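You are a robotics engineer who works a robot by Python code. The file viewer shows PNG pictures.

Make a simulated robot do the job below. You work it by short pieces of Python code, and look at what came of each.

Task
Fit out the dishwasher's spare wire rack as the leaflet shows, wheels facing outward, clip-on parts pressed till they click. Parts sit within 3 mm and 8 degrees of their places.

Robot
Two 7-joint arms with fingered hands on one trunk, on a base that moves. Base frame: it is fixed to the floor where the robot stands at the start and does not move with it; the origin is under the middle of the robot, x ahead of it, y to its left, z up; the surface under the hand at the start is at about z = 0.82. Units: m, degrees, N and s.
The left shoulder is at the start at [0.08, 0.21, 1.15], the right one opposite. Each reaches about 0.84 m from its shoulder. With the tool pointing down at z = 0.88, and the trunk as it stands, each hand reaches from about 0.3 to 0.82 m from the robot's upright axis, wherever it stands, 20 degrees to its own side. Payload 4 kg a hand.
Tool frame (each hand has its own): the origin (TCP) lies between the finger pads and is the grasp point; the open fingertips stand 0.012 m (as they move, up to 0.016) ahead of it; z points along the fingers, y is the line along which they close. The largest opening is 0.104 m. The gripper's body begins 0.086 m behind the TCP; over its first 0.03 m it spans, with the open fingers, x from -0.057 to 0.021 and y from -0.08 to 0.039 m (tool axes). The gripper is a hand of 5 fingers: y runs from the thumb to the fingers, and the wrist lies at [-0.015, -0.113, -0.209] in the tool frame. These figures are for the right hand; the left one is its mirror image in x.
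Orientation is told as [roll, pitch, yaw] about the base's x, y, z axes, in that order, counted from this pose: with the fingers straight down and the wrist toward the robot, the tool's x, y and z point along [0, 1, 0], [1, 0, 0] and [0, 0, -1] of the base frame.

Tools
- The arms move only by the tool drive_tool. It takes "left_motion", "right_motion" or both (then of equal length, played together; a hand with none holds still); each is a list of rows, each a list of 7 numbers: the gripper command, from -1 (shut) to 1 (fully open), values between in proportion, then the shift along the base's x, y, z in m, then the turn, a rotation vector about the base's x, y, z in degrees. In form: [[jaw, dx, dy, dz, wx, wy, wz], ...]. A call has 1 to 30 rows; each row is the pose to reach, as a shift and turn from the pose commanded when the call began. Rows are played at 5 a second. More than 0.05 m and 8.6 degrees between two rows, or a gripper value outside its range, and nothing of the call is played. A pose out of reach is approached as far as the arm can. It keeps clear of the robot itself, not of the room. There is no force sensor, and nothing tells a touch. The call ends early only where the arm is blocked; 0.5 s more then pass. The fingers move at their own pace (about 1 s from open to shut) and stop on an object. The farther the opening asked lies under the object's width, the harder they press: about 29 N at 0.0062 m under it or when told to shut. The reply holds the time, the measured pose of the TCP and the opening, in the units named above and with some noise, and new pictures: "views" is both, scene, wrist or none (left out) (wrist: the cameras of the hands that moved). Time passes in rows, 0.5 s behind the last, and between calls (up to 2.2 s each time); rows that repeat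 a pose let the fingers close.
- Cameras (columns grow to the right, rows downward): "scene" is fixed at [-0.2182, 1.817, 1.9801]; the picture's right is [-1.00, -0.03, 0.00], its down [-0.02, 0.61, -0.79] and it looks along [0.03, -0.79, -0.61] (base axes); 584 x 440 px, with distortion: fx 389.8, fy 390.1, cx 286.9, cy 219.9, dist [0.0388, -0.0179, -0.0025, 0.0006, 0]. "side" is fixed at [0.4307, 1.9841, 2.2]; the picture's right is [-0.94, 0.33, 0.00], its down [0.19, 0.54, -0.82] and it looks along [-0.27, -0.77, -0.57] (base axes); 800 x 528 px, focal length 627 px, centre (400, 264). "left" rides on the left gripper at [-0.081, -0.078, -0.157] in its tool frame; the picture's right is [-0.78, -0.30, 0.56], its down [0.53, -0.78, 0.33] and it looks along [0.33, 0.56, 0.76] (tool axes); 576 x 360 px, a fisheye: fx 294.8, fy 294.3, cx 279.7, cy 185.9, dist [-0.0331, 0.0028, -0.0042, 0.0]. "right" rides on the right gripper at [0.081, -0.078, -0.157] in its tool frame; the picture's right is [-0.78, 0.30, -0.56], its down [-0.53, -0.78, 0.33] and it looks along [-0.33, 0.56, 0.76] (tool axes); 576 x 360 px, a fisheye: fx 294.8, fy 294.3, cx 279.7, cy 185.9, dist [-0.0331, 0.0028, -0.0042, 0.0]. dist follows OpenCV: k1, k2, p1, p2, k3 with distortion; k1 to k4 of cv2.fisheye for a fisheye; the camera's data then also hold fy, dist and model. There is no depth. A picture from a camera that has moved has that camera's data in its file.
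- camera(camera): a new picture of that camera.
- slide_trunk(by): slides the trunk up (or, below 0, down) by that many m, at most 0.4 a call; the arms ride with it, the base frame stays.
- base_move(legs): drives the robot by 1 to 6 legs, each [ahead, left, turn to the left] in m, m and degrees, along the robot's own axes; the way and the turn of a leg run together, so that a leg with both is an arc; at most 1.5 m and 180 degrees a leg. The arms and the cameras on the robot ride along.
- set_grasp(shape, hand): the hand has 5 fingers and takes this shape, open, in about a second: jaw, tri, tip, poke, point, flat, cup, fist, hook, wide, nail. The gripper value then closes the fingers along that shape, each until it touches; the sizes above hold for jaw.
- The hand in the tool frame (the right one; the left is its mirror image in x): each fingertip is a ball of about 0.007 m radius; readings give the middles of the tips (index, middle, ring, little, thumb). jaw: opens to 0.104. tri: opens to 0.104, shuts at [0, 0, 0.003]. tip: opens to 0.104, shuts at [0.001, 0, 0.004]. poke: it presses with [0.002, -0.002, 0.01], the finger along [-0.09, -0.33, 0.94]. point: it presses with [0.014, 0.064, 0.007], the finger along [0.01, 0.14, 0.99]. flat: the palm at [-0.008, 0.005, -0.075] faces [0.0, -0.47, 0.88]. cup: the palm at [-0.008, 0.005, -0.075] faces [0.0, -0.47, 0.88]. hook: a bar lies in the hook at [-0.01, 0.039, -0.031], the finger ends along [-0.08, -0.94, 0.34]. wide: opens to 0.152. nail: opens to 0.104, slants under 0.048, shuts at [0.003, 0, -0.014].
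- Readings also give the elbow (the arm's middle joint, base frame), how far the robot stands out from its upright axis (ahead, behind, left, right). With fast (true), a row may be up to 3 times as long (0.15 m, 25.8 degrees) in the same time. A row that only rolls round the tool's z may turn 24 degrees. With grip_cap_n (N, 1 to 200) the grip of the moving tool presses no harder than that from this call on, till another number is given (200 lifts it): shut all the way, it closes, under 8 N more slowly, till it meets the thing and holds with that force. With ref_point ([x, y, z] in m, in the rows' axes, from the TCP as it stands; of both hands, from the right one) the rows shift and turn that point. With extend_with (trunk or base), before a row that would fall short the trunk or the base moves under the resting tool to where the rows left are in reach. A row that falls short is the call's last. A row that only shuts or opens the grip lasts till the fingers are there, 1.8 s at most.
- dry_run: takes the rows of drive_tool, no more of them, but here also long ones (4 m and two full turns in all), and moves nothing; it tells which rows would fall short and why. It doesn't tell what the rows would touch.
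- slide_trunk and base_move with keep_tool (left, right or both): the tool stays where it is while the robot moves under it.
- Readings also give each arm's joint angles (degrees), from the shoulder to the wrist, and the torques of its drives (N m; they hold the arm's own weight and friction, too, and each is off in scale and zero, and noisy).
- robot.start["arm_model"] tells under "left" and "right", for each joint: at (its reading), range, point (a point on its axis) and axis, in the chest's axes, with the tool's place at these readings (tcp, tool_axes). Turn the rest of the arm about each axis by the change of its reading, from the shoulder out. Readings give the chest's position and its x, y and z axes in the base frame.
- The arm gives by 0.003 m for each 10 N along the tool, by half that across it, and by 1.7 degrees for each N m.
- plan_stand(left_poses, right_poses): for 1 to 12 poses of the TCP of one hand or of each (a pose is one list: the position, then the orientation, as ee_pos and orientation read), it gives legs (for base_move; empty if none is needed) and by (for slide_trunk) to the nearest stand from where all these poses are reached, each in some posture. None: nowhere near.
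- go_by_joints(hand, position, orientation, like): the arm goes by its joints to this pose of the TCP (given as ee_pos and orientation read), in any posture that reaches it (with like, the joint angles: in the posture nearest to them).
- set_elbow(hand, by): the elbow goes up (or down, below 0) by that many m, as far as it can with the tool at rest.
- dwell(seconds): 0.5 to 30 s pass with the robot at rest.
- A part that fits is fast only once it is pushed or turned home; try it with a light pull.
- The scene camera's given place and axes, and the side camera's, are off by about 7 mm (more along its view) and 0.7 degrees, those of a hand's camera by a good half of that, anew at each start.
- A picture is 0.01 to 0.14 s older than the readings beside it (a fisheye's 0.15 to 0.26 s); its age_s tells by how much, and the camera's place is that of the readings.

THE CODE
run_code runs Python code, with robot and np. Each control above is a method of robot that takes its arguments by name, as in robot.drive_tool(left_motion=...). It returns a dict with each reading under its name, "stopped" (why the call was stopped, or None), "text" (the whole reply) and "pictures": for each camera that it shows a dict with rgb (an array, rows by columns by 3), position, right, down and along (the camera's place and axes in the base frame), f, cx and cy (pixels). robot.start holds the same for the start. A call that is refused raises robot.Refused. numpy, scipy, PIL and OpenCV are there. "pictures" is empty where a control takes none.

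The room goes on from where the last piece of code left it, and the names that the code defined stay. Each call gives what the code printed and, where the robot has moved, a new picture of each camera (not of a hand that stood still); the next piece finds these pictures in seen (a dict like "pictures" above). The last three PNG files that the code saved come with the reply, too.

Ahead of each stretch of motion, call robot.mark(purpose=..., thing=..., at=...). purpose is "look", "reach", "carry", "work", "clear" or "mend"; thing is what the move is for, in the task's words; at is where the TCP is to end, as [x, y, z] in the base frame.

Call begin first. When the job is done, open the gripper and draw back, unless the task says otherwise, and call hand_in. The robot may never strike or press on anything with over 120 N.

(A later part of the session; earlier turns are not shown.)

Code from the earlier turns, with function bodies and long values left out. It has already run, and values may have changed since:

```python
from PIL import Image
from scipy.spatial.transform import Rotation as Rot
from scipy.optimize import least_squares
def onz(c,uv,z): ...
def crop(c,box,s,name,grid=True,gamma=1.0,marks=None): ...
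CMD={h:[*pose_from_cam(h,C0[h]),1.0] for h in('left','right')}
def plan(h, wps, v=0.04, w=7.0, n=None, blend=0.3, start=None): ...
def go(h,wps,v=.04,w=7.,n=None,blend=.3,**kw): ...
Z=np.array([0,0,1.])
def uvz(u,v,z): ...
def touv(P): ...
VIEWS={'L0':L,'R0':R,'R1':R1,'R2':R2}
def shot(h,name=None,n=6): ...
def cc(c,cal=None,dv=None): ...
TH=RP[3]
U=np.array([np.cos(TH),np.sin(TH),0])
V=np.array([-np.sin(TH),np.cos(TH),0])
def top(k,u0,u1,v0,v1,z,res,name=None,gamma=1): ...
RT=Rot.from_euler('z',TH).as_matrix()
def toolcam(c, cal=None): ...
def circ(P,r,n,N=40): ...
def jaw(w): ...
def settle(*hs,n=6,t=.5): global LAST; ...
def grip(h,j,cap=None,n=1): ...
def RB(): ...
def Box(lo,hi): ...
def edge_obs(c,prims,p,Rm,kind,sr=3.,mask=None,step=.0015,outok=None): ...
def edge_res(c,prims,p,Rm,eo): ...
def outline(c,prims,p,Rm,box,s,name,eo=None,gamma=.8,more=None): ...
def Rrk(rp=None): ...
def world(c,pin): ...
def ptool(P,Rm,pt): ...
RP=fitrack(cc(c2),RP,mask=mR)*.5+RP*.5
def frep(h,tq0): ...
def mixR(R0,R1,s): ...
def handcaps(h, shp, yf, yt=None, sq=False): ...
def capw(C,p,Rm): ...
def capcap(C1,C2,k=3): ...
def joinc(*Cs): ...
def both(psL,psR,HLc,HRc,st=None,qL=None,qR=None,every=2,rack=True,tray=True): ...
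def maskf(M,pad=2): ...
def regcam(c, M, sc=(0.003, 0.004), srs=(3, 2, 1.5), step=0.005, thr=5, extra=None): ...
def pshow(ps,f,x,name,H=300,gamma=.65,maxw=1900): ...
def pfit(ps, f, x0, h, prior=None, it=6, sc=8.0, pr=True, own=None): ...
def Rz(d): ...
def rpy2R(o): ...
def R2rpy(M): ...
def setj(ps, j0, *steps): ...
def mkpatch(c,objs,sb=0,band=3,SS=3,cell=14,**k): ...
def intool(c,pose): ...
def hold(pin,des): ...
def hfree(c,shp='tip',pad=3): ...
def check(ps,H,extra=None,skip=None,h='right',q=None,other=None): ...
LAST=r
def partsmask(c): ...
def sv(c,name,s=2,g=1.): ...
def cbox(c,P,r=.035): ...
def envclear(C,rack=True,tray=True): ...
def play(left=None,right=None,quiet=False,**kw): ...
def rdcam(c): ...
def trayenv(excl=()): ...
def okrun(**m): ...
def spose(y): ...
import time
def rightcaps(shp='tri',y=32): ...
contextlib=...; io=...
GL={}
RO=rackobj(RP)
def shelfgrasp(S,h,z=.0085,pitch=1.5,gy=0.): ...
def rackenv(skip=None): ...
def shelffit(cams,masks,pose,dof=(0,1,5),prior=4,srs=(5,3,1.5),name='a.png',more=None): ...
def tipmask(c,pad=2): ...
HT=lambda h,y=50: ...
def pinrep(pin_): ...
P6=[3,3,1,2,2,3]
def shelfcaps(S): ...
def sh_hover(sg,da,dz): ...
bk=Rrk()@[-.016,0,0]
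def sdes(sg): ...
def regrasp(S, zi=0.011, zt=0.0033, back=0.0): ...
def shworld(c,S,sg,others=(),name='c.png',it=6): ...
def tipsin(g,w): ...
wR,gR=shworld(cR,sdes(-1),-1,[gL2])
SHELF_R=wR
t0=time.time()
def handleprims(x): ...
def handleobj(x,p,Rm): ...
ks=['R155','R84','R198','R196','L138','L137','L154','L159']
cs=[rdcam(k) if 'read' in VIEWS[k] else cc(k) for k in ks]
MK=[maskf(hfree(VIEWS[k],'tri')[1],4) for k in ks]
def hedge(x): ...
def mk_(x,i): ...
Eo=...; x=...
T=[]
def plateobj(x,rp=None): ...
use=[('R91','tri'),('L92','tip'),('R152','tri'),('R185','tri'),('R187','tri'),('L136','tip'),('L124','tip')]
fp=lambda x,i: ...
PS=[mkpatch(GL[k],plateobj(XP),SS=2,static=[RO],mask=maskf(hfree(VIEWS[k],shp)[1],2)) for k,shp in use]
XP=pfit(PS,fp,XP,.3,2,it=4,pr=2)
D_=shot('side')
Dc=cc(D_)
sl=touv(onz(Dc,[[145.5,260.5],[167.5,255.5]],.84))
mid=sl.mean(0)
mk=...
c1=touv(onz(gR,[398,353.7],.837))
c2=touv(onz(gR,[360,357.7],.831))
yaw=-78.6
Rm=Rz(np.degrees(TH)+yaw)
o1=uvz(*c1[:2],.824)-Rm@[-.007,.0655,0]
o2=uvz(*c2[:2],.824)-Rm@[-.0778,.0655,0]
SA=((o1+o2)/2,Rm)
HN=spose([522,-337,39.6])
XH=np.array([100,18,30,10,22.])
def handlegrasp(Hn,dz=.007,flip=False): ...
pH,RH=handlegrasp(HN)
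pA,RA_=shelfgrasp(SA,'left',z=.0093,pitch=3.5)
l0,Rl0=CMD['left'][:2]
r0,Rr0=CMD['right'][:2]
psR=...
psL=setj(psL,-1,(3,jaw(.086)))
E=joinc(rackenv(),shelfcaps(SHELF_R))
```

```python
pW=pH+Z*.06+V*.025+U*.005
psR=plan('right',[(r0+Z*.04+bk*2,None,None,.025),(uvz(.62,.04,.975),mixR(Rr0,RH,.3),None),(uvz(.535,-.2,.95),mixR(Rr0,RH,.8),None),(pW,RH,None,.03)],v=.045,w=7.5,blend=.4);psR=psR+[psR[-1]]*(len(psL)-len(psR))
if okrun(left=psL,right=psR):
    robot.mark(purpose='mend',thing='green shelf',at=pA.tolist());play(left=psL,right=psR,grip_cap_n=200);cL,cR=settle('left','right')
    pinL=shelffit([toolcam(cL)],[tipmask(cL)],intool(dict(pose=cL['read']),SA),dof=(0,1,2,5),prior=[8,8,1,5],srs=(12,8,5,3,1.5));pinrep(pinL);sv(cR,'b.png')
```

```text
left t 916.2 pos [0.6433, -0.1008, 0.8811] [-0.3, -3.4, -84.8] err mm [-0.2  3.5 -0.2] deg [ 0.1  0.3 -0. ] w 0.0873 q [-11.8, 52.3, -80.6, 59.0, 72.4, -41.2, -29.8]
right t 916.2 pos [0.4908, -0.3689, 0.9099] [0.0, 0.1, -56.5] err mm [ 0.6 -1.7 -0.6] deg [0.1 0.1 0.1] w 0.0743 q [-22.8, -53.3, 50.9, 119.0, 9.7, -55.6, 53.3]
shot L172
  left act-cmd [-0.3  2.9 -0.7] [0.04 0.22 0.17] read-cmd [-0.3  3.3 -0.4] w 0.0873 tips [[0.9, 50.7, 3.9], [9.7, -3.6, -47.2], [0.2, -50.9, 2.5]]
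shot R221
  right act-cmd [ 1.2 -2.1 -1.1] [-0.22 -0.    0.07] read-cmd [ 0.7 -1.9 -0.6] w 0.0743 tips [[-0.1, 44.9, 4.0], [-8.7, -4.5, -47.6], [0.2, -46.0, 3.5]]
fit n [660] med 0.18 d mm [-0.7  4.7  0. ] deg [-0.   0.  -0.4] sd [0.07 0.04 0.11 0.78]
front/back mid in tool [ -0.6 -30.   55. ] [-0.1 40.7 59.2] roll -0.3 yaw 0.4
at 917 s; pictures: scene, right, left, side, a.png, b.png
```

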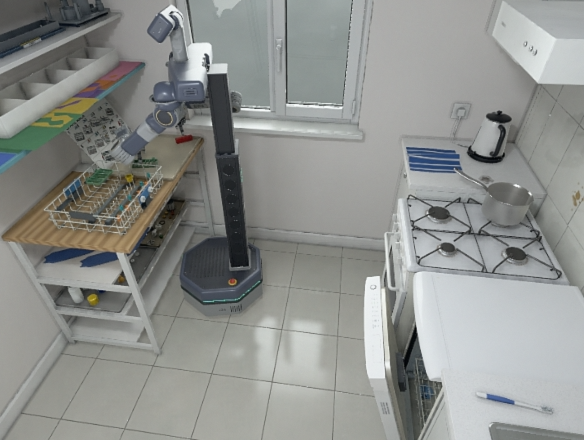

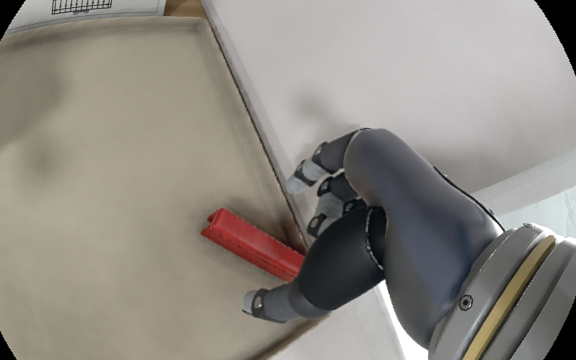

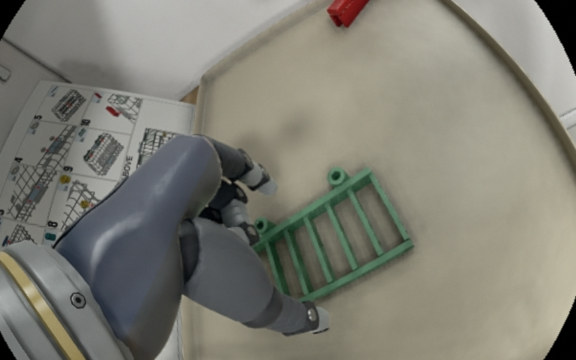

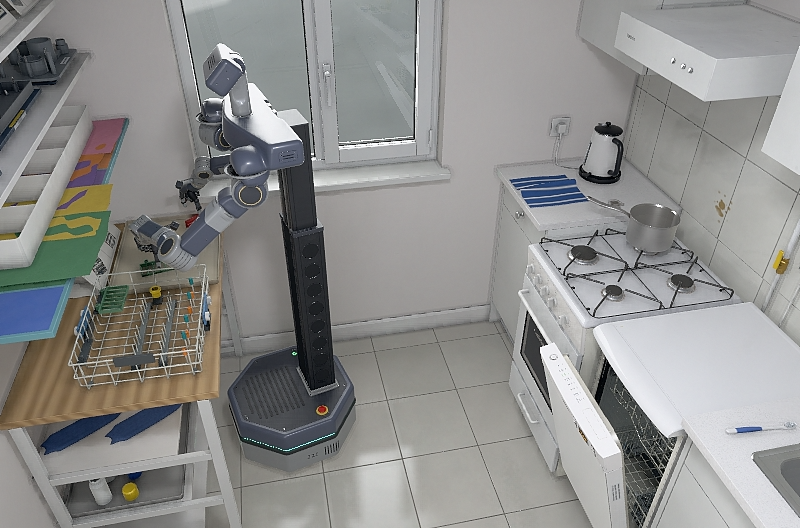

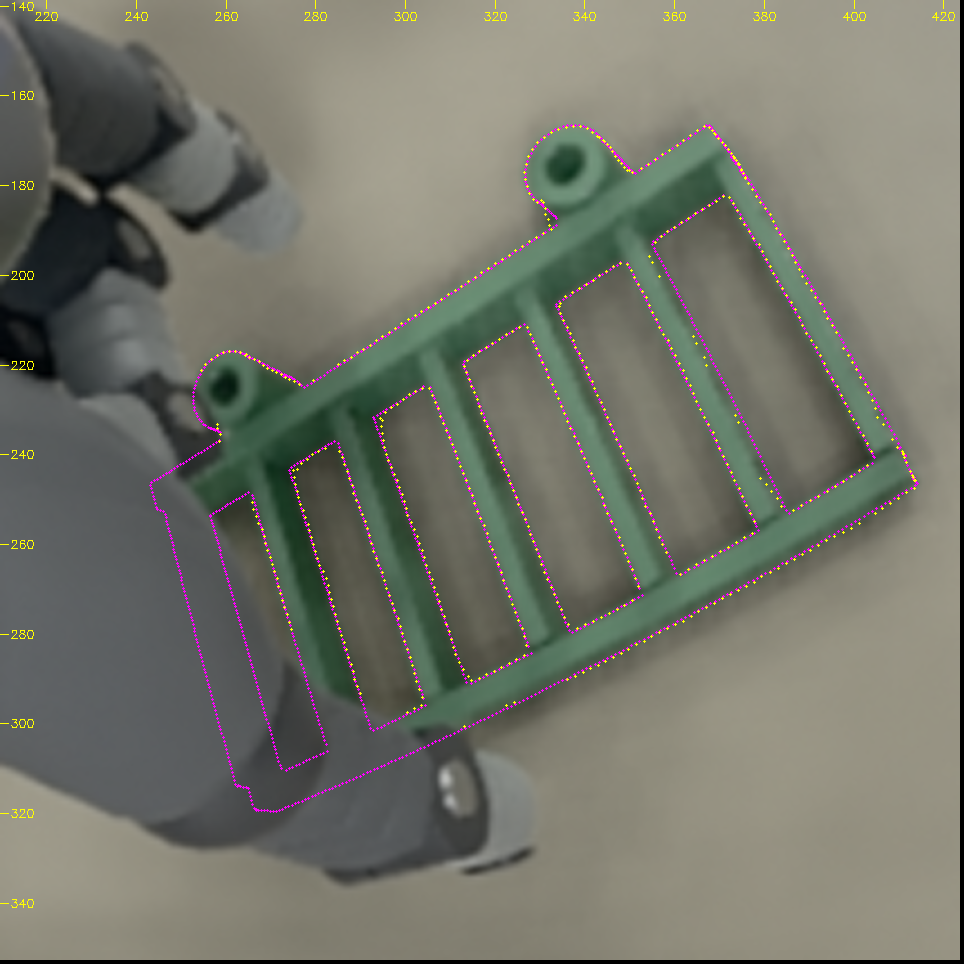

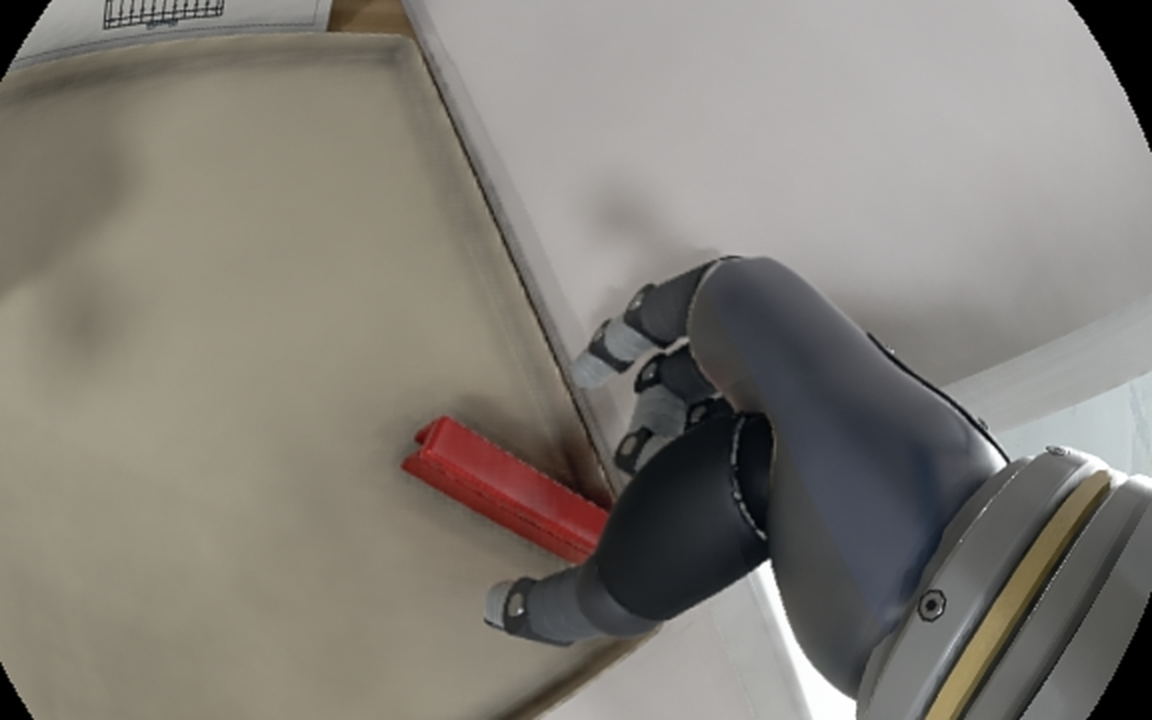

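```python
SA=world(dict(pose=cL['read']),pinL);SA=(SA[0]*[1,1,0]+Z*.824,SA[1]);print(touv(SA[0]))
pA,RA_=shelfgrasp(SA,'left',z=.0103,pitch=3.5);pA=pA+SA[1]@[.002,0,0]-np.array([0,.0015,0]);tq0=cL['tq']
robot.mark(purpose='reach',thing='green shelf',at=pA.tolist())
play(left=plan('left',[(pA+Z*.016,RA_,None,.016),(pA,None,None,.007)],n=6,blend=.4),quiet=True);frep('left',tq0);cL=settle('left')
pinL=shelffit([toolcam(cL)],[tipmask(cL)],intool(dict(pose=cL['read']),SA),dof=(0,1,2,5),prior=[4,4,1,3]);pinrep(pinL)
def tipst(c,pin): print('  index, thumb in shelf',((c['tips'][[0,4]]-pin[0])@pin[1]*1e3).round(1).tolist())
tipst(cL,pinL)
```

```text
[ 0.66011569 -0.08106982  0.824     ]
  F(a,b,z) [0.4 0.3 2.5] err [0.1 2.9 0.9] w 0.0873
shot L173
  left act-cmd [-0.5  1.7 -0.8] [ 0.24 -0.1  -0.01] read-cmd [0.4 3.3 0.8] w 0.0866 tips [[0.9, 50.7, 3.9], [9.7, -3.6, -47.2], [0.0, -51.3, 2.1]]
fit n [510] med 0.17 d mm [-0.5  0.2 -1. ] deg [-0.  -0.   0.1] sd [0.07 0.04 0.1  0.89]
front/back mid in tool [ -1.  -35.4  11.2] [-1.1 35.3 15. ] roll 0.2 yaw -0.1
  index, thumb in shelf [[7.7, 2.0, 11.9], [-94.2, 1.0, 8.2]]
at 919 s; pictures: scene, left, side, a.png
```

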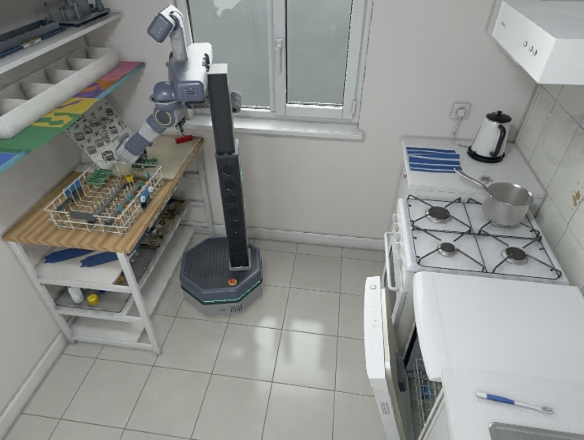

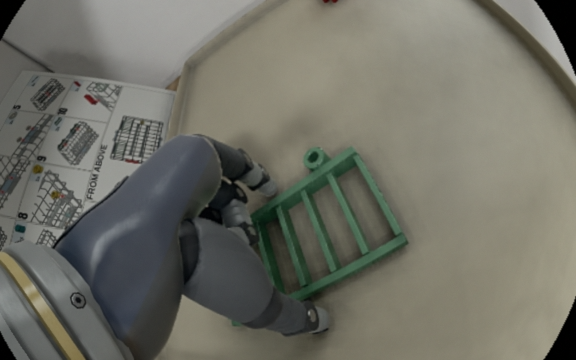

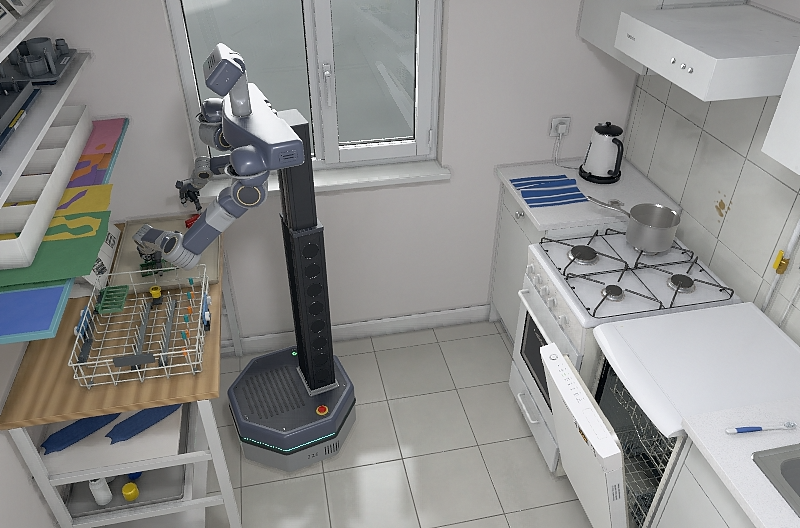

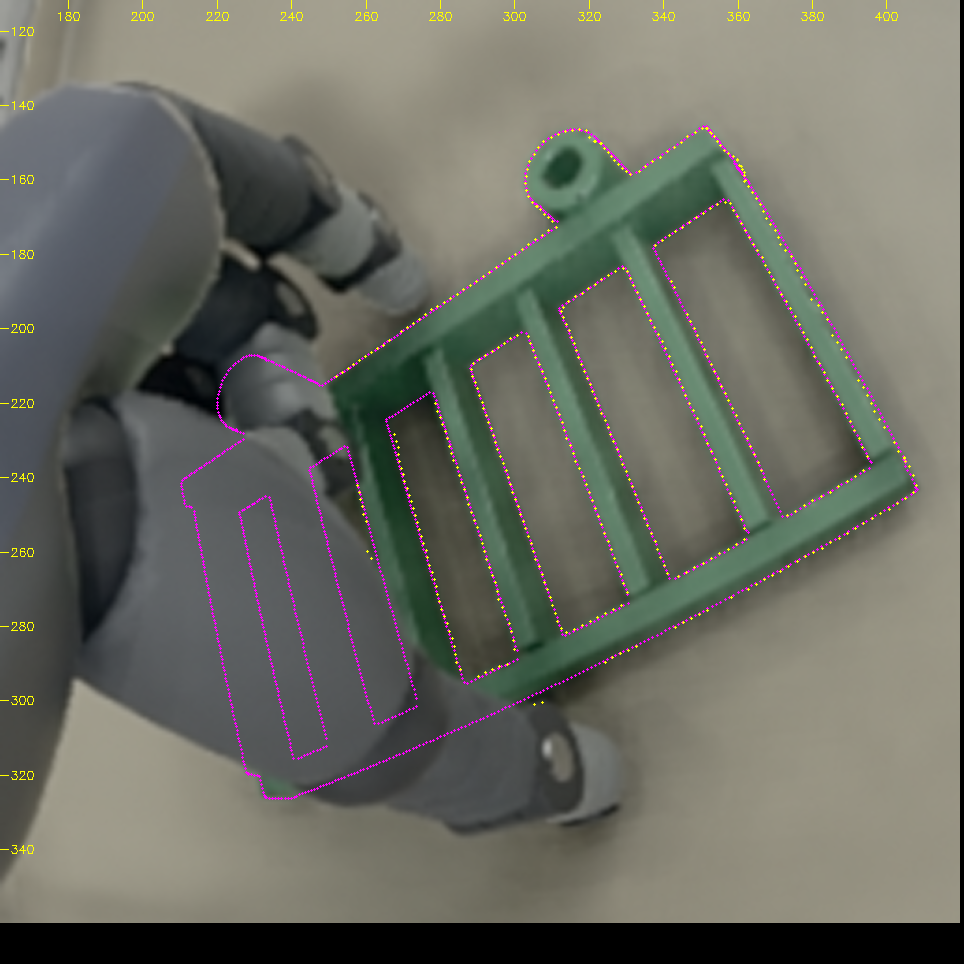

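```python
p0,R0=CMD['left'][:2];p1=p0+SA[1]@[0,-.001,0]
play(left=[[p1,R0,CMD['left'][2]],[p1,R0,-1]],grip_cap_n=2,quiet=True);print(LAST['left_grip_width'])
play(left=plan('left',[(p1-Z*.0045,None,None)],n=3),quiet=True);frep('left',tq0);cL=settle('left')
pinL=shelffit([toolcam(cL)],[tipmask(cL)],pinL,dof=range(6),prior=P6);pinrep(pinL);tipst(cL,pinL)
```

```text
0.0664
  F(a,b,z) [-1.6  1.2 10.5] err [-0.1  1.5  5.1] w 0.0659
shot L174
  left act-cmd [0.6 2.5 4.2] [ 0.54 -0.17  0.23] read-cmd [0.1 1.6 5.1] w 0.0658 tips [[0.0, 39.7, 4.1], [8.9, -4.4, -51.6], [0.1, -43.2, 2.1]]
fit n [476] med 0.18 d mm [ 1.6 -1.9 -0.1] deg [-0.2  0.2 -0.2] sd [0.09 0.05 0.12 1.96 2.37 1.01]
front/back mid in tool [  0.4 -37.2  11.2] [ 0.6 33.5 14.8] roll -0.0 yaw 0.2
  index, thumb in shelf [[-1.3, -0.6, 11.0], [-84.2, -0.3, 8.8]]
at 921 s; pictures: scene, left, side, a.png
```

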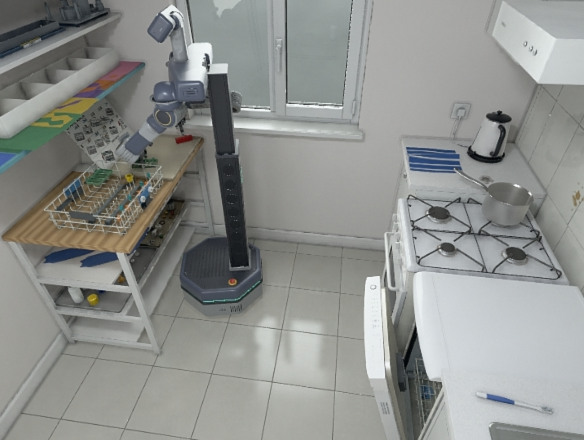

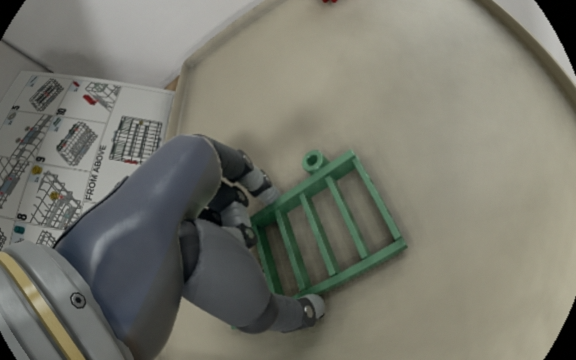

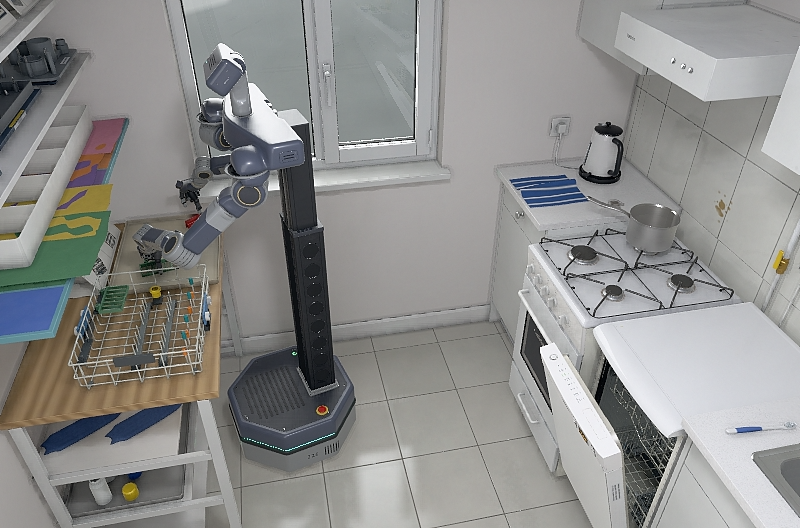

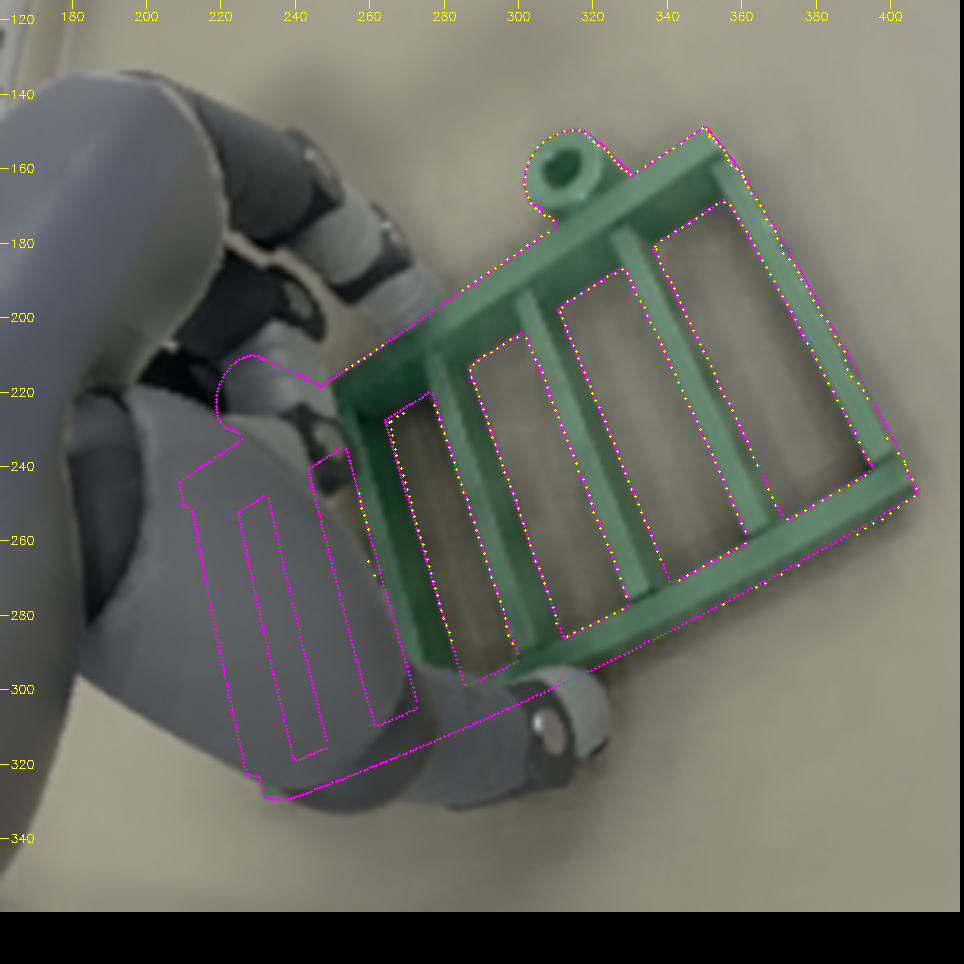

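```python
p0,R0=CMD['left'][:2];pL,RL=hold(pinL,sh_hover(1,-.003,.026))
robot.mark(purpose='carry',thing='green shelf',at=hold(pinL,sdes(1))[0].tolist())
a=[p0+Z*.0035,R0,-1];Rmid=mixR(R0,RL,.6);ps=[a,a]+plan('left',[(p0+Z*.02,None,None,.006),(uvz(.655,-.02,.86),Rmid,None)],w=6,start=a)
HLs=joinc(handcaps('left','tip',39,43,True),shelfcaps(pinL));o=check(ps,HLs,h='left',other=rightcaps('tip',45));print(min((capcap(capw(HLs,x[0],x[1]),trayenv(['funnel','sleeve']),1)[0] for x in ps[4:]),key=lambda x:x[2]))
if okrun(left=ps):
    play(left=ps,grip_cap_n=4,quiet=True);cL=settle('left')
    pinL=shelffit([toolcam(cL)],[tipmask(cL)],pinL,dof=range(6),prior=P6);pinrep(pinL);tipst(cL,pinL)
```

```text
15 rows; rack ('fore', 'top', 65.5) other ('cam', 'cam', 119.0) env (22, 'table') margin 45 err 0 q [-23.  32. -55.  67.   5. -52.  35.]
('slat', 'sleeve', -7.5)
shot L175
  left act-cmd [ 0.2  1.  -1.3] [ 0.17 -0.02 -0.12] read-cmd [-1.   1.4  0.2] w 0.0653 tips [[0.7, 40.7, 3.9], [9.3, -3.7, -55.1], [-1.0, -42.6, 2.7]]
fit n [469] med 0.17 d mm [0.4 0.4 1.1] deg [-0.8 -0.  -0.8] sd [0.08 0.04 0.11 1.87 2.34 0.95]
front/back mid in tool [  0.3 -36.7  12.8] [ 1.5 34.  15.4] roll -0.0 yaw 1.0
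  index, thumb in shelf [[-0.8, -0.9, 11.8], [-84.1, -1.2, 9.9]]
at 925 s; pictures: scene, left, side, a.png
```

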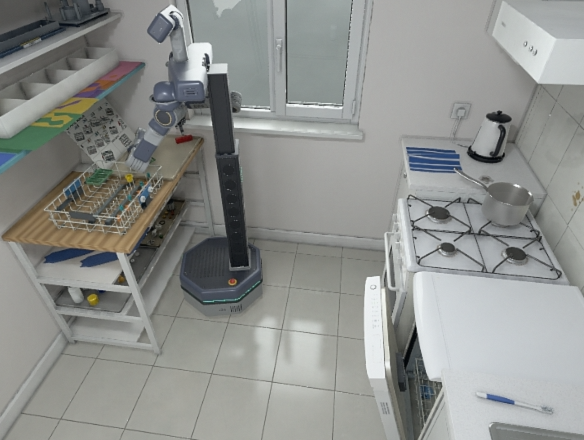

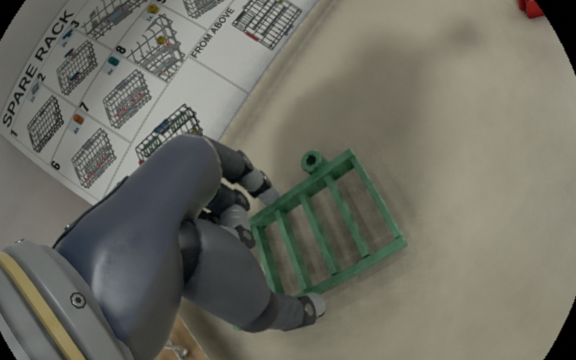

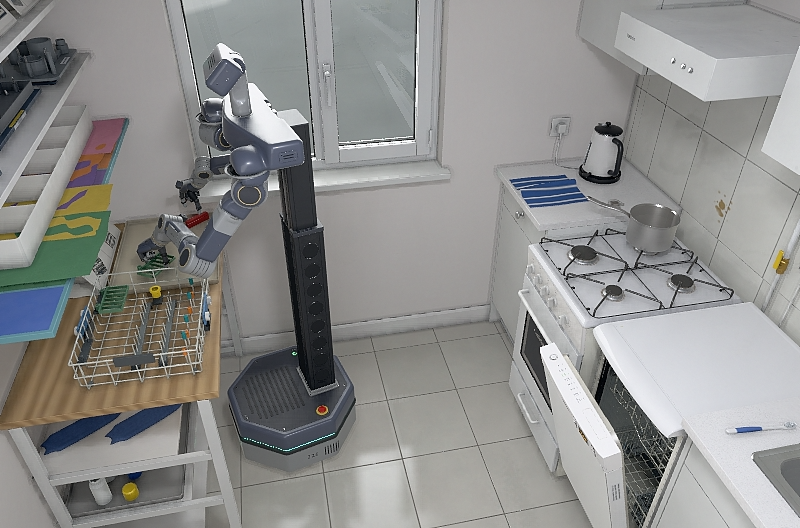

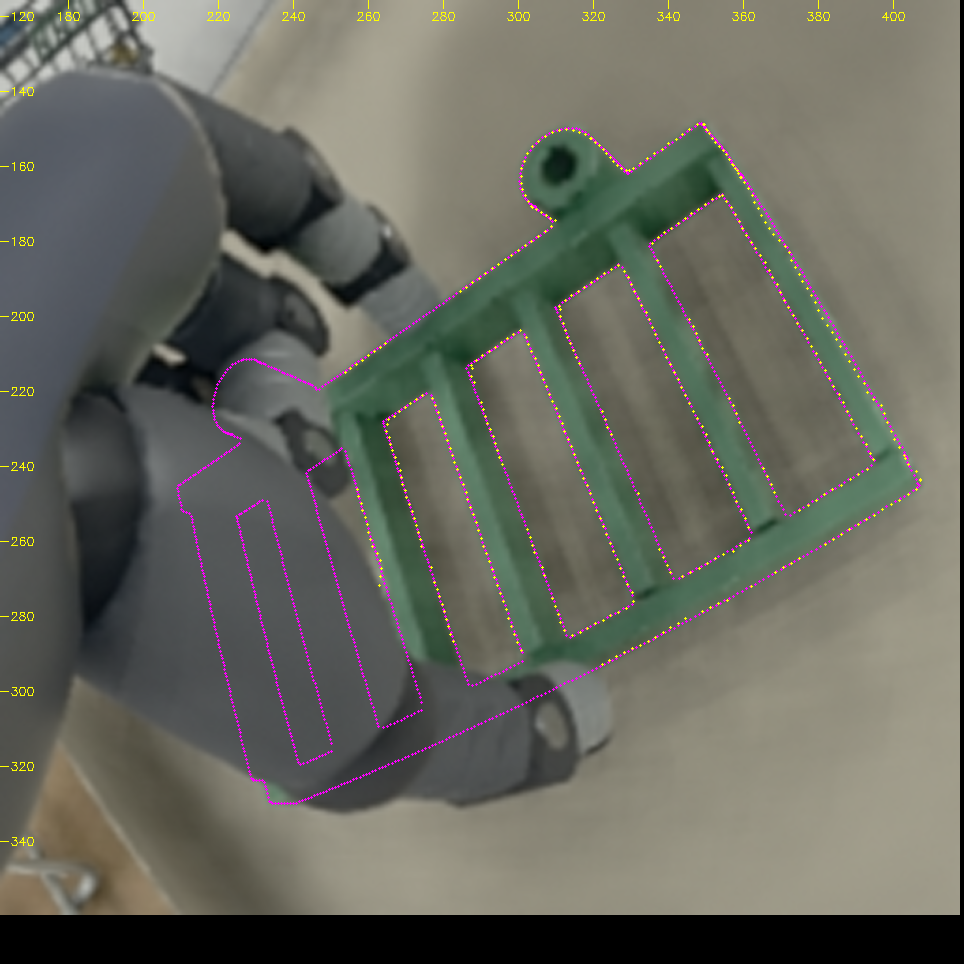

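```python
wL=world(dict(pose=cL['read']),pinL);yw=np.degrees(np.arctan2(wL[1][1,0],wL[1][0,0])-TH);print(yw,touv(wL[0]))
# the front rim seen by the left camera earlier
T=[]
for k in ['L137','L138','L172']:
    c=rdcam(k);T.append(top(c,.40,.47,-.08,.11,.840,.0002,gamma=.8))
Image.fromarray(np.vstack(T)).save('a.png')
Rs=Rz(np.degrees(TH)-28);Sr=(uvz(.4325,.012,.8435)-Rs@[-.062,0,0],Rs);pR2,RR2=hold(pinL,Sr);print(touv(pR2))
ps=plan('left',[(pR2+Z*.006+U*.04,RR2,None,.03),(pR2,None,None,.018)],v=.03);check(ps,HLs,h='left',other=rightcaps('tip',45));print(okrun(left=ps))
```

```text
-31.783387526832684 [ 0.68987436 -0.03994789  0.84660181]
[0.45006187 0.00161265 0.85765977]
10 rows; rack ('slat', 'lv', 58.2) other ('cam', 'cam', 119.7) env (42, 'table') margin 48 err 0 q [-12.  -2. -70.  95. -28. -65.  46.]
True
at 925 s; pictures: scene, side, a.png
```

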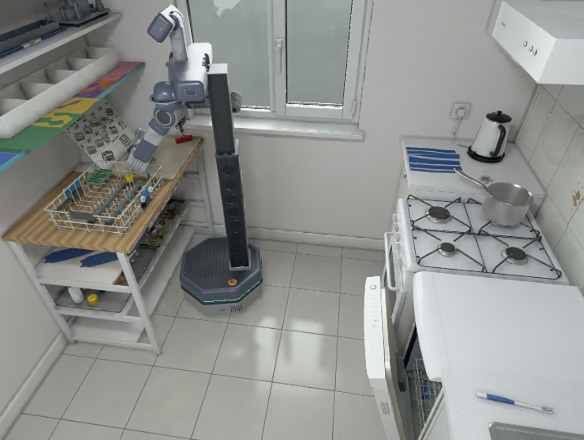

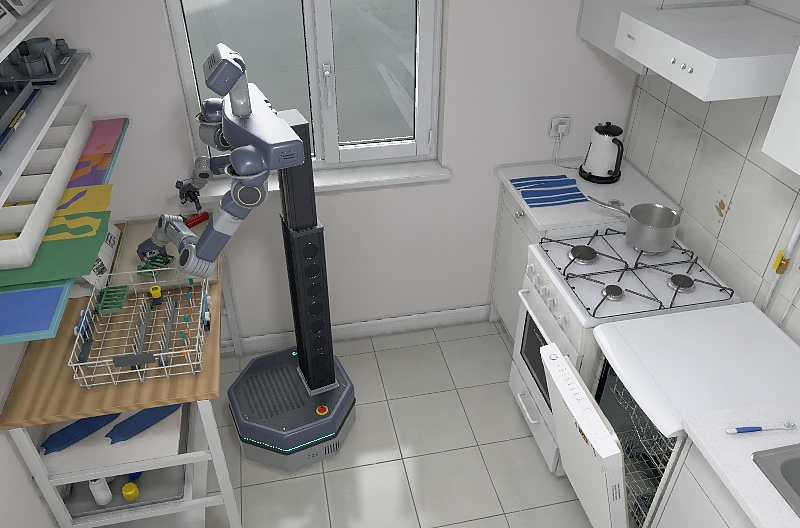

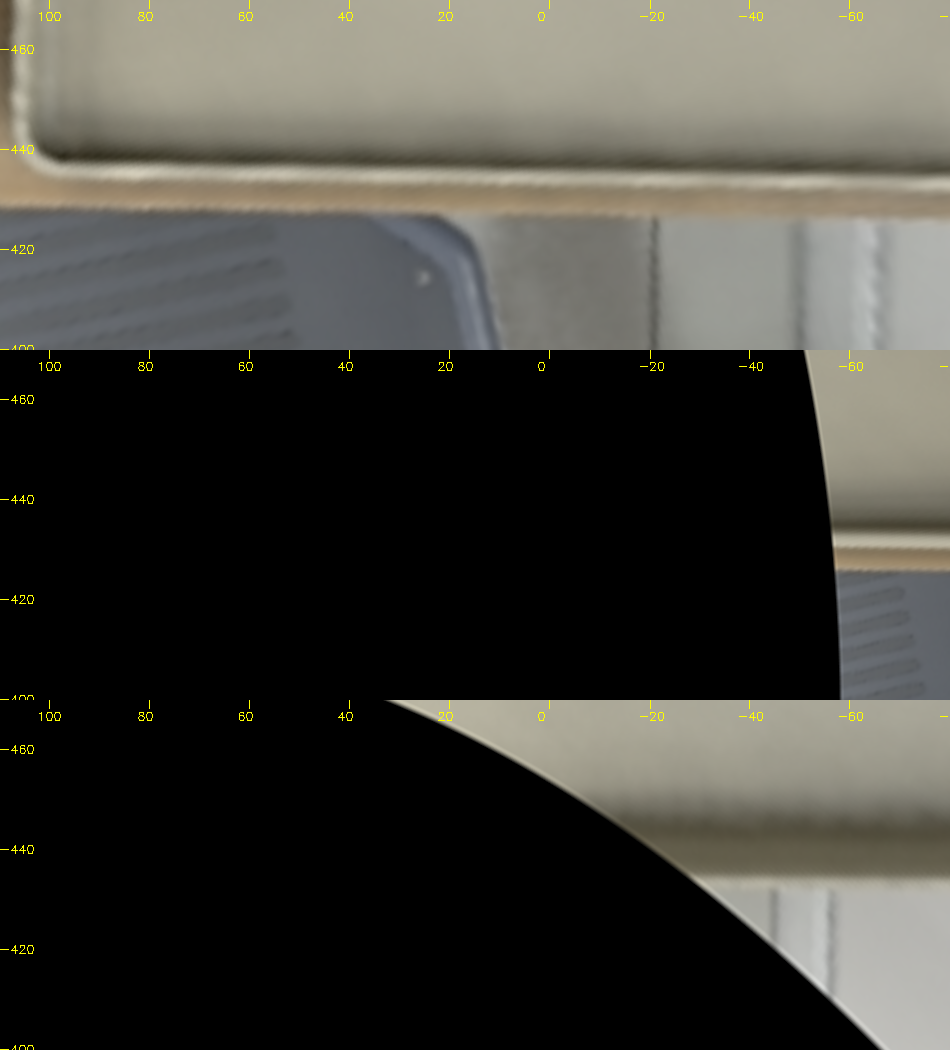

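```python
Sr=(uvz(.434,.012,.8412)-Rs@[-.061,0,0],Rs);pR2,RR2=hold(pinL,Sr)
ps=plan('left',[(pR2+Z*.009+U*.03,RR2,None,.03),(pR2+Z*.006,None,None,.014),(pR2,None,None,.005)],v=.03);tq0=None
robot.mark(purpose='mend',thing='green shelf',at=pR2.tolist());play(left=ps,quiet=True);cL=settle('left');tq0=cL['tq']
pinL=shelffit([toolcam(cL)],[tipmask(cL)],pinL,dof=range(6),prior=P6);pinrep(pinL);tipst(cL,pinL);wL=world(dict(pose=cL['read']),pinL);print([touv(wL[0]+wL[1]@[x,0,0]).round(4) for x in(0,-.061,-.078)])
```

```text
shot L176
  left act-cmd [ 0.4 -0.3 -1. ] [ 0.19 -0.09  0.09] read-cmd [-1.4  0.1  0.6] w 0.0649 tips [[-0.3, 39.8, 3.8], [9.3, -3.7, -55.1], [-1.1, -41.0, 2.8]]
fit n [470] med 0.18 d mm [-0.4 -0.3 -0.2] deg [-0.1 -0.2  0.4] sd [0.08 0.05 0.12 1.98 2.43 1.02]
front/back mid in tool [  0.2 -37.   12.7] [ 0.9 33.8 15.2] roll 0.2 yaw 0.6
  index, thumb in shelf [[-1.4, -1.3, 11.6], [-82.2, -1.2, 9.8]]
[array([ 0.486 , -0.0171,  0.842 ]), array([0.4323, 0.0118, 0.842 ]), array([0.4173, 0.0199, 0.8419])]
at 928 s; pictures: scene, left, side, a.png
```

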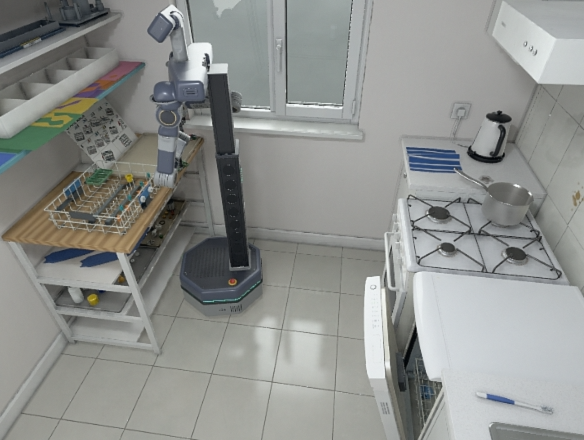

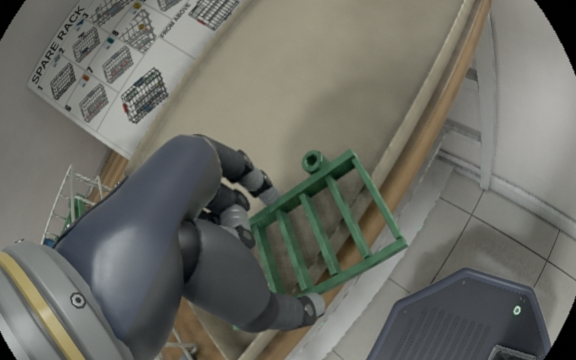

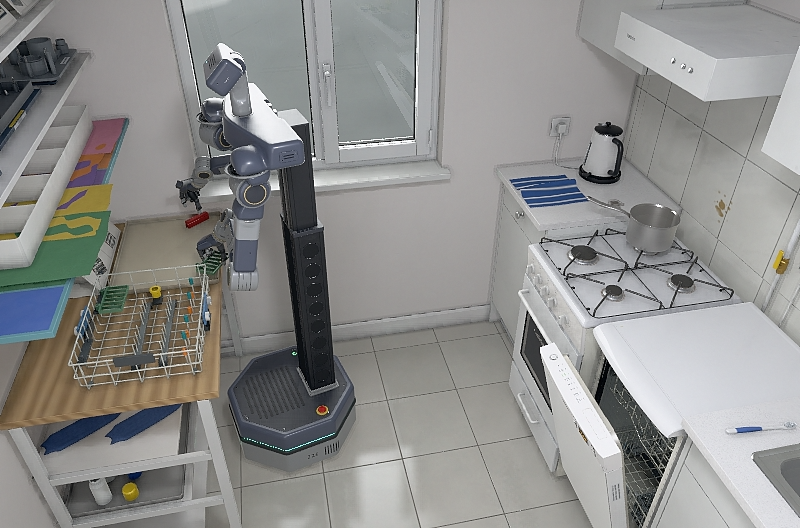

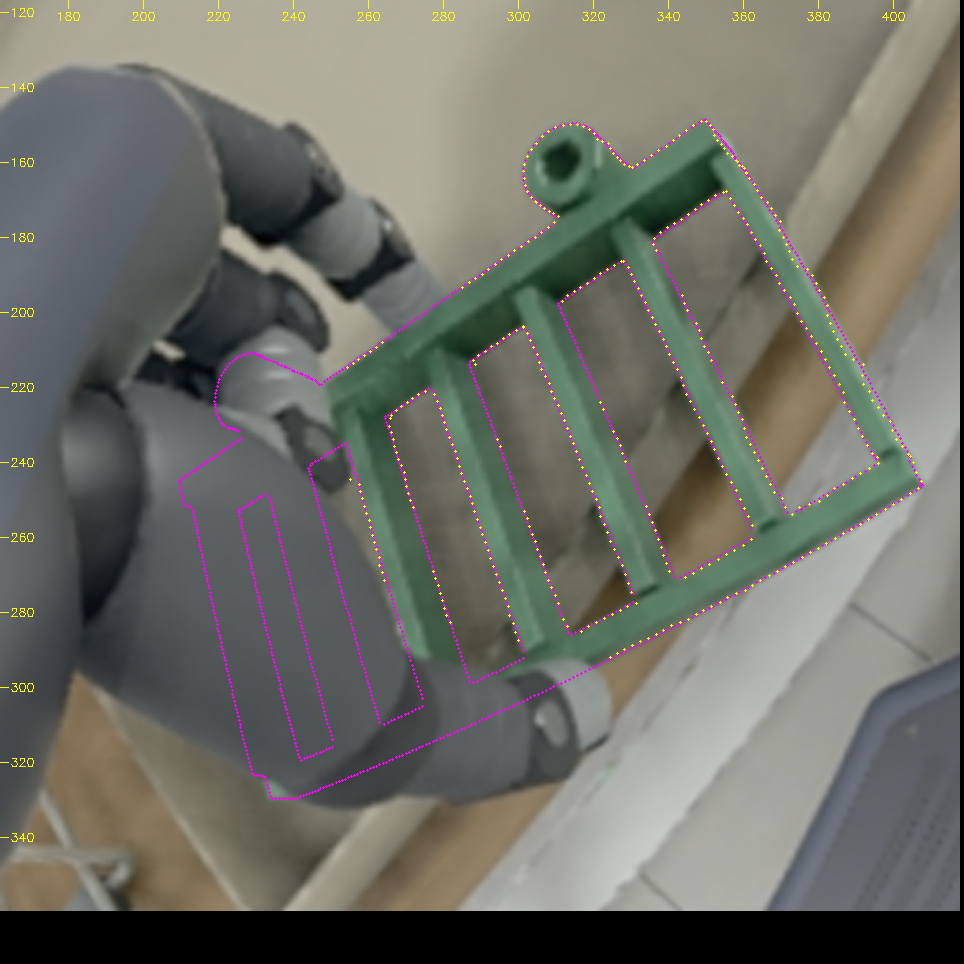

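```python
p0,R0=CMD['left'][:2];ixp=p0+R0@np.array([0,.034,.004]);Q=Rot.from_rotvec(-wL[1][:,1]*np.radians(4.6)).as_matrix();p1=ixp+Q@(p0-ixp)-Z*.0015;R1=Q@R0
print((p1+R1@[0,-.042,.003]-(p0+R0@[0,-.042,.003]))*1e3)
play(left=[[p0,R0,-1]]+plan('left',[(p1,R1,None)],n=4),grip_cap_n=1.5,quiet=True);frep('left',tq0);cL=settle('left')
g0=(pinL[0]+pinL[1]@[-.007,0,.011]);R2=pinL[1]@Rot.from_euler('y',4.5,degrees=True).as_matrix();guess=(g0-R2@[-.007,0,.011],R2)
pinL=shelffit([toolcam(cL)],[tipmask(cL)],guess,dof=range(6),prior=[3,3,3,4,4,3],srs=(7,5,3,1.5));pinrep(pinL);tipst(cL,pinL)
```

```text
[ 0.32000331 -0.22428174 -7.58758177]
  F(a,b,z) [ 0.1 -0.2  2.2] err [-0.7  0.5 -0.4] w 0.0668
shot L177
  left act-cmd [-0.9  0.4 -1.6] [0.24 0.18 0.12] read-cmd [-0.7  0.6 -0.4] w 0.0667 tips [[0.2, 40.6, 3.5], [8.9, -3.7, -49.7], [0.0, -42.8, 3.4]]
fit n [465] med 0.19 d mm [ 0.3  0.8 -1.8] deg [ 1.9 -1.1  0.6] sd [0.11 0.05 0.13 1.74 2.11 1.12]
front/back mid in tool [  0.9 -36.7   4.1] [ 0.6 33.3 14.4] roll 1.3 yaw -0.2
  index, thumb in shelf [[-1.4, -0.6, 11.9], [-83.9, -0.9, -0.3]]
at 930 s; pictures: scene, left, side, a.png
```

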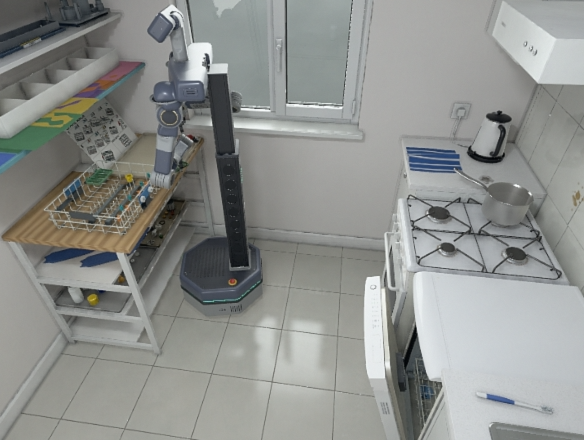

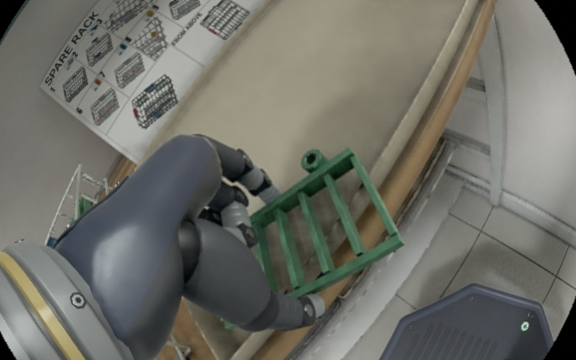

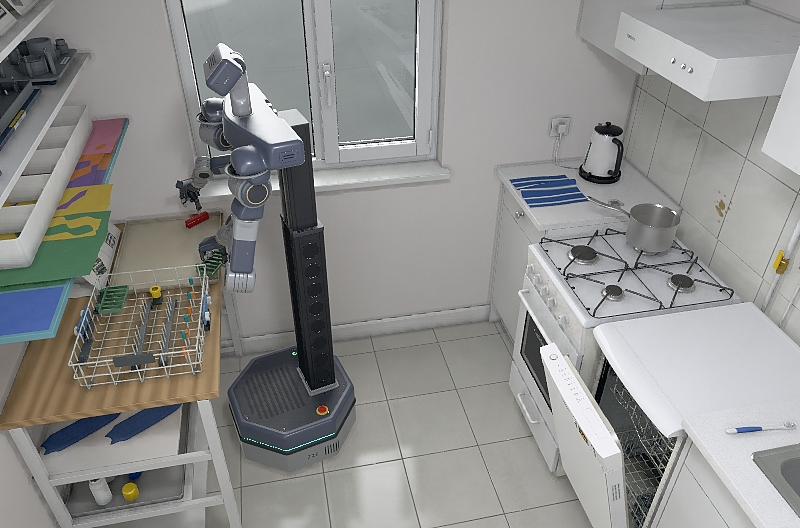

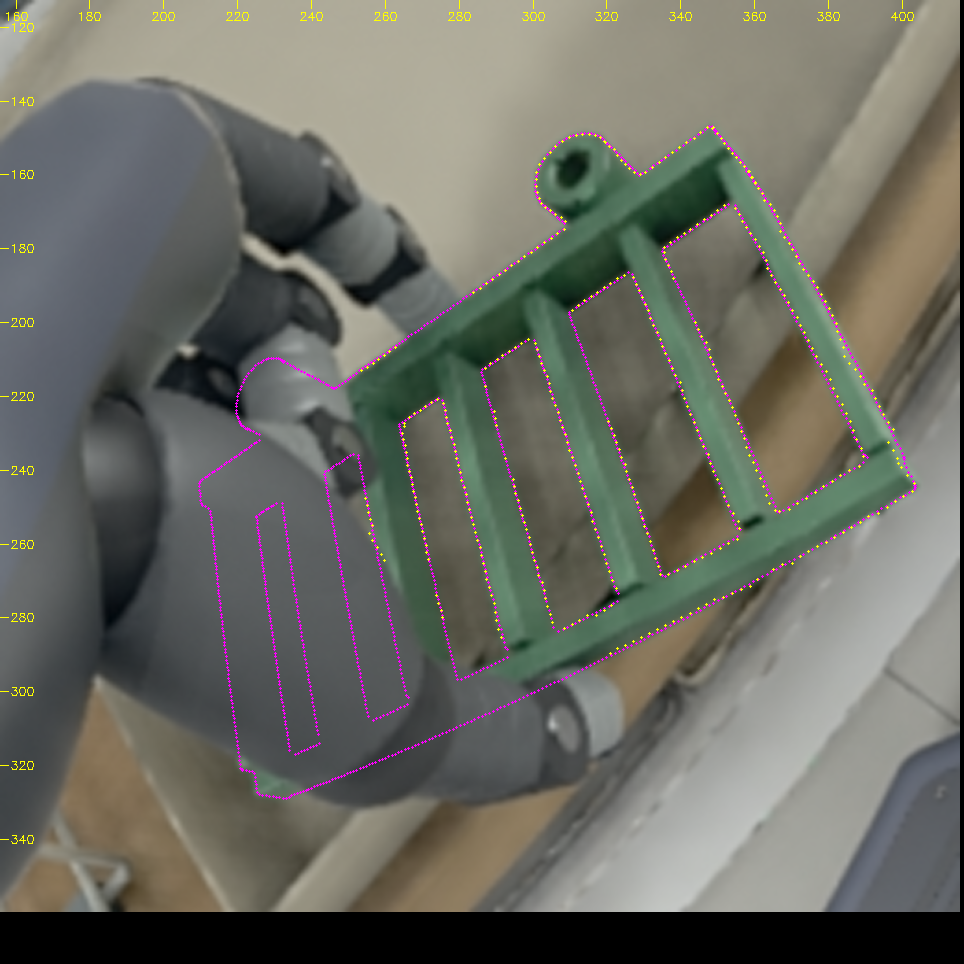

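```python
import inspect
print(CMD['left'],touv(CMD['left'][0]))
pinrep(pinL);tipst(cL,pinL)
from PIL import Image
Image.fromarray(cL['rgb'].astype(np.uint8)).resize((1152,720),Image.BICUBIC).save('a.png')
```

```text
[array([ 0.44817047, -0.04660188,  0.85111437]), array([[ 0.57656138,  0.8113256 ,  0.09658024],
       [ 0.8170524 , -0.57274001, -0.06628924],
       [ 0.00153322,  0.11713093, -0.9931153 ]]), np.float64(-1.0)] [0.4505818  0.00213269 0.85111437]
front/back mid in tool [  0.9 -36.7   4.1] [ 0.6 33.3 14.4] roll 1.3 yaw -0.2
  index, thumb in shelf [[-1.4, -0.6, 11.9], [-83.9, -0.9, -0.3]]
at 930 s; pictures: a.png
```

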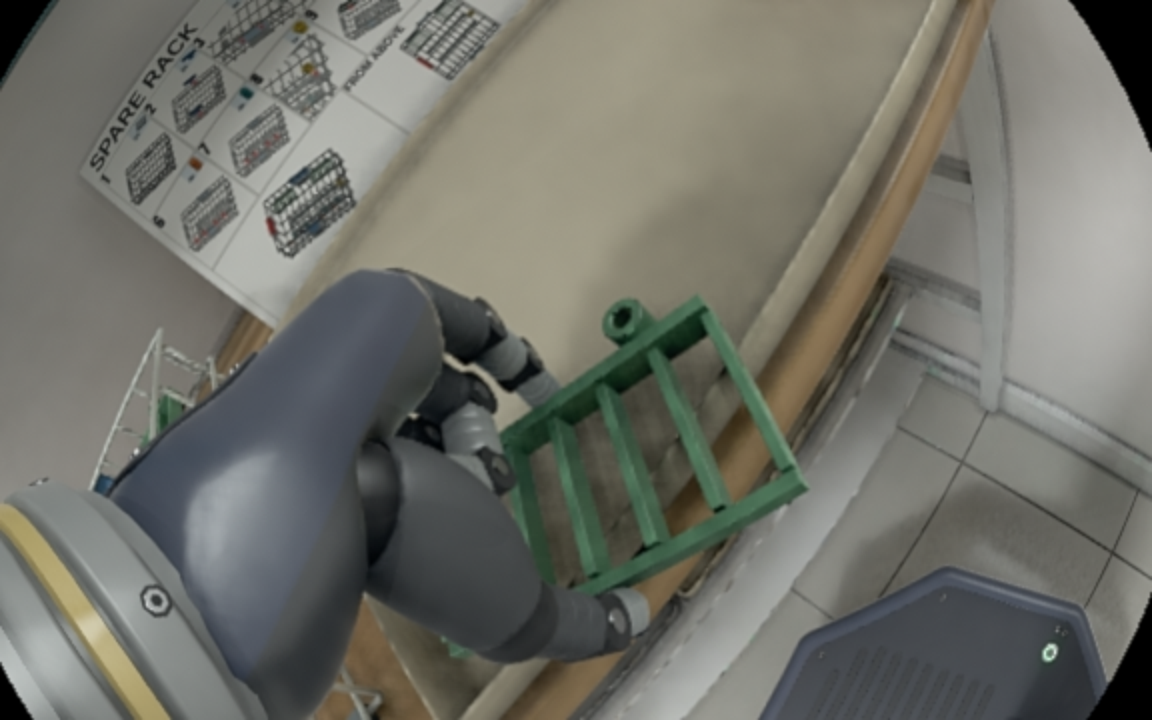

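```python
pT,RTt=hold(pinL,sh_hover(1,-.004,.026));print(touv(pT))
robot.mark(purpose='carry',thing='green shelf',at=[float(x) for x in pT])
p0,R0=CMD['left'][:2]
grip('left',-1,cap=6,n=2)
go('left',[(p0+Z*.06+U*.005,None,-1)],v=.02)
cL=settle('left')
M=hfree(cL,'tip')[1]
w0=world(cL,pinL)
sv(cL,'b.png',2)
```

```text
[0.76369424 0.46196502 0.92838195]
left t 931.2 pos [0.4476, -0.046, 0.8507] [0.1, -6.6, -35.2] err mm [-0.6  0.6 -0.4] deg [0.1 0.1 0. ] w 0.066 q [8.2, 14.9, -109.3, 94.1, -25.7, -69.2, 67.9]
left t 932.7 pos [0.4519, -0.0466, 0.9117] [0.1, -6.6, -35.2] err mm [-1.2  0.5  0.6] deg [0.1 0.1 0. ] w 0.066 q [2.2, 12.4, -97.8, 103.6, -23.8, -77.2, 57.3]
shot L178
  left act-cmd [-1.1 -1.4 -0.3] [0.18 0.13 0.05] read-cmd [-1.3  0.4  0.4] w 0.0662 tips [[-0.5, 39.8, 4.0], [8.7, -2.5, -58.8], [0.0, -41.5, 2.9]]
at 933 s; pictures: scene, left, side, b.png
```

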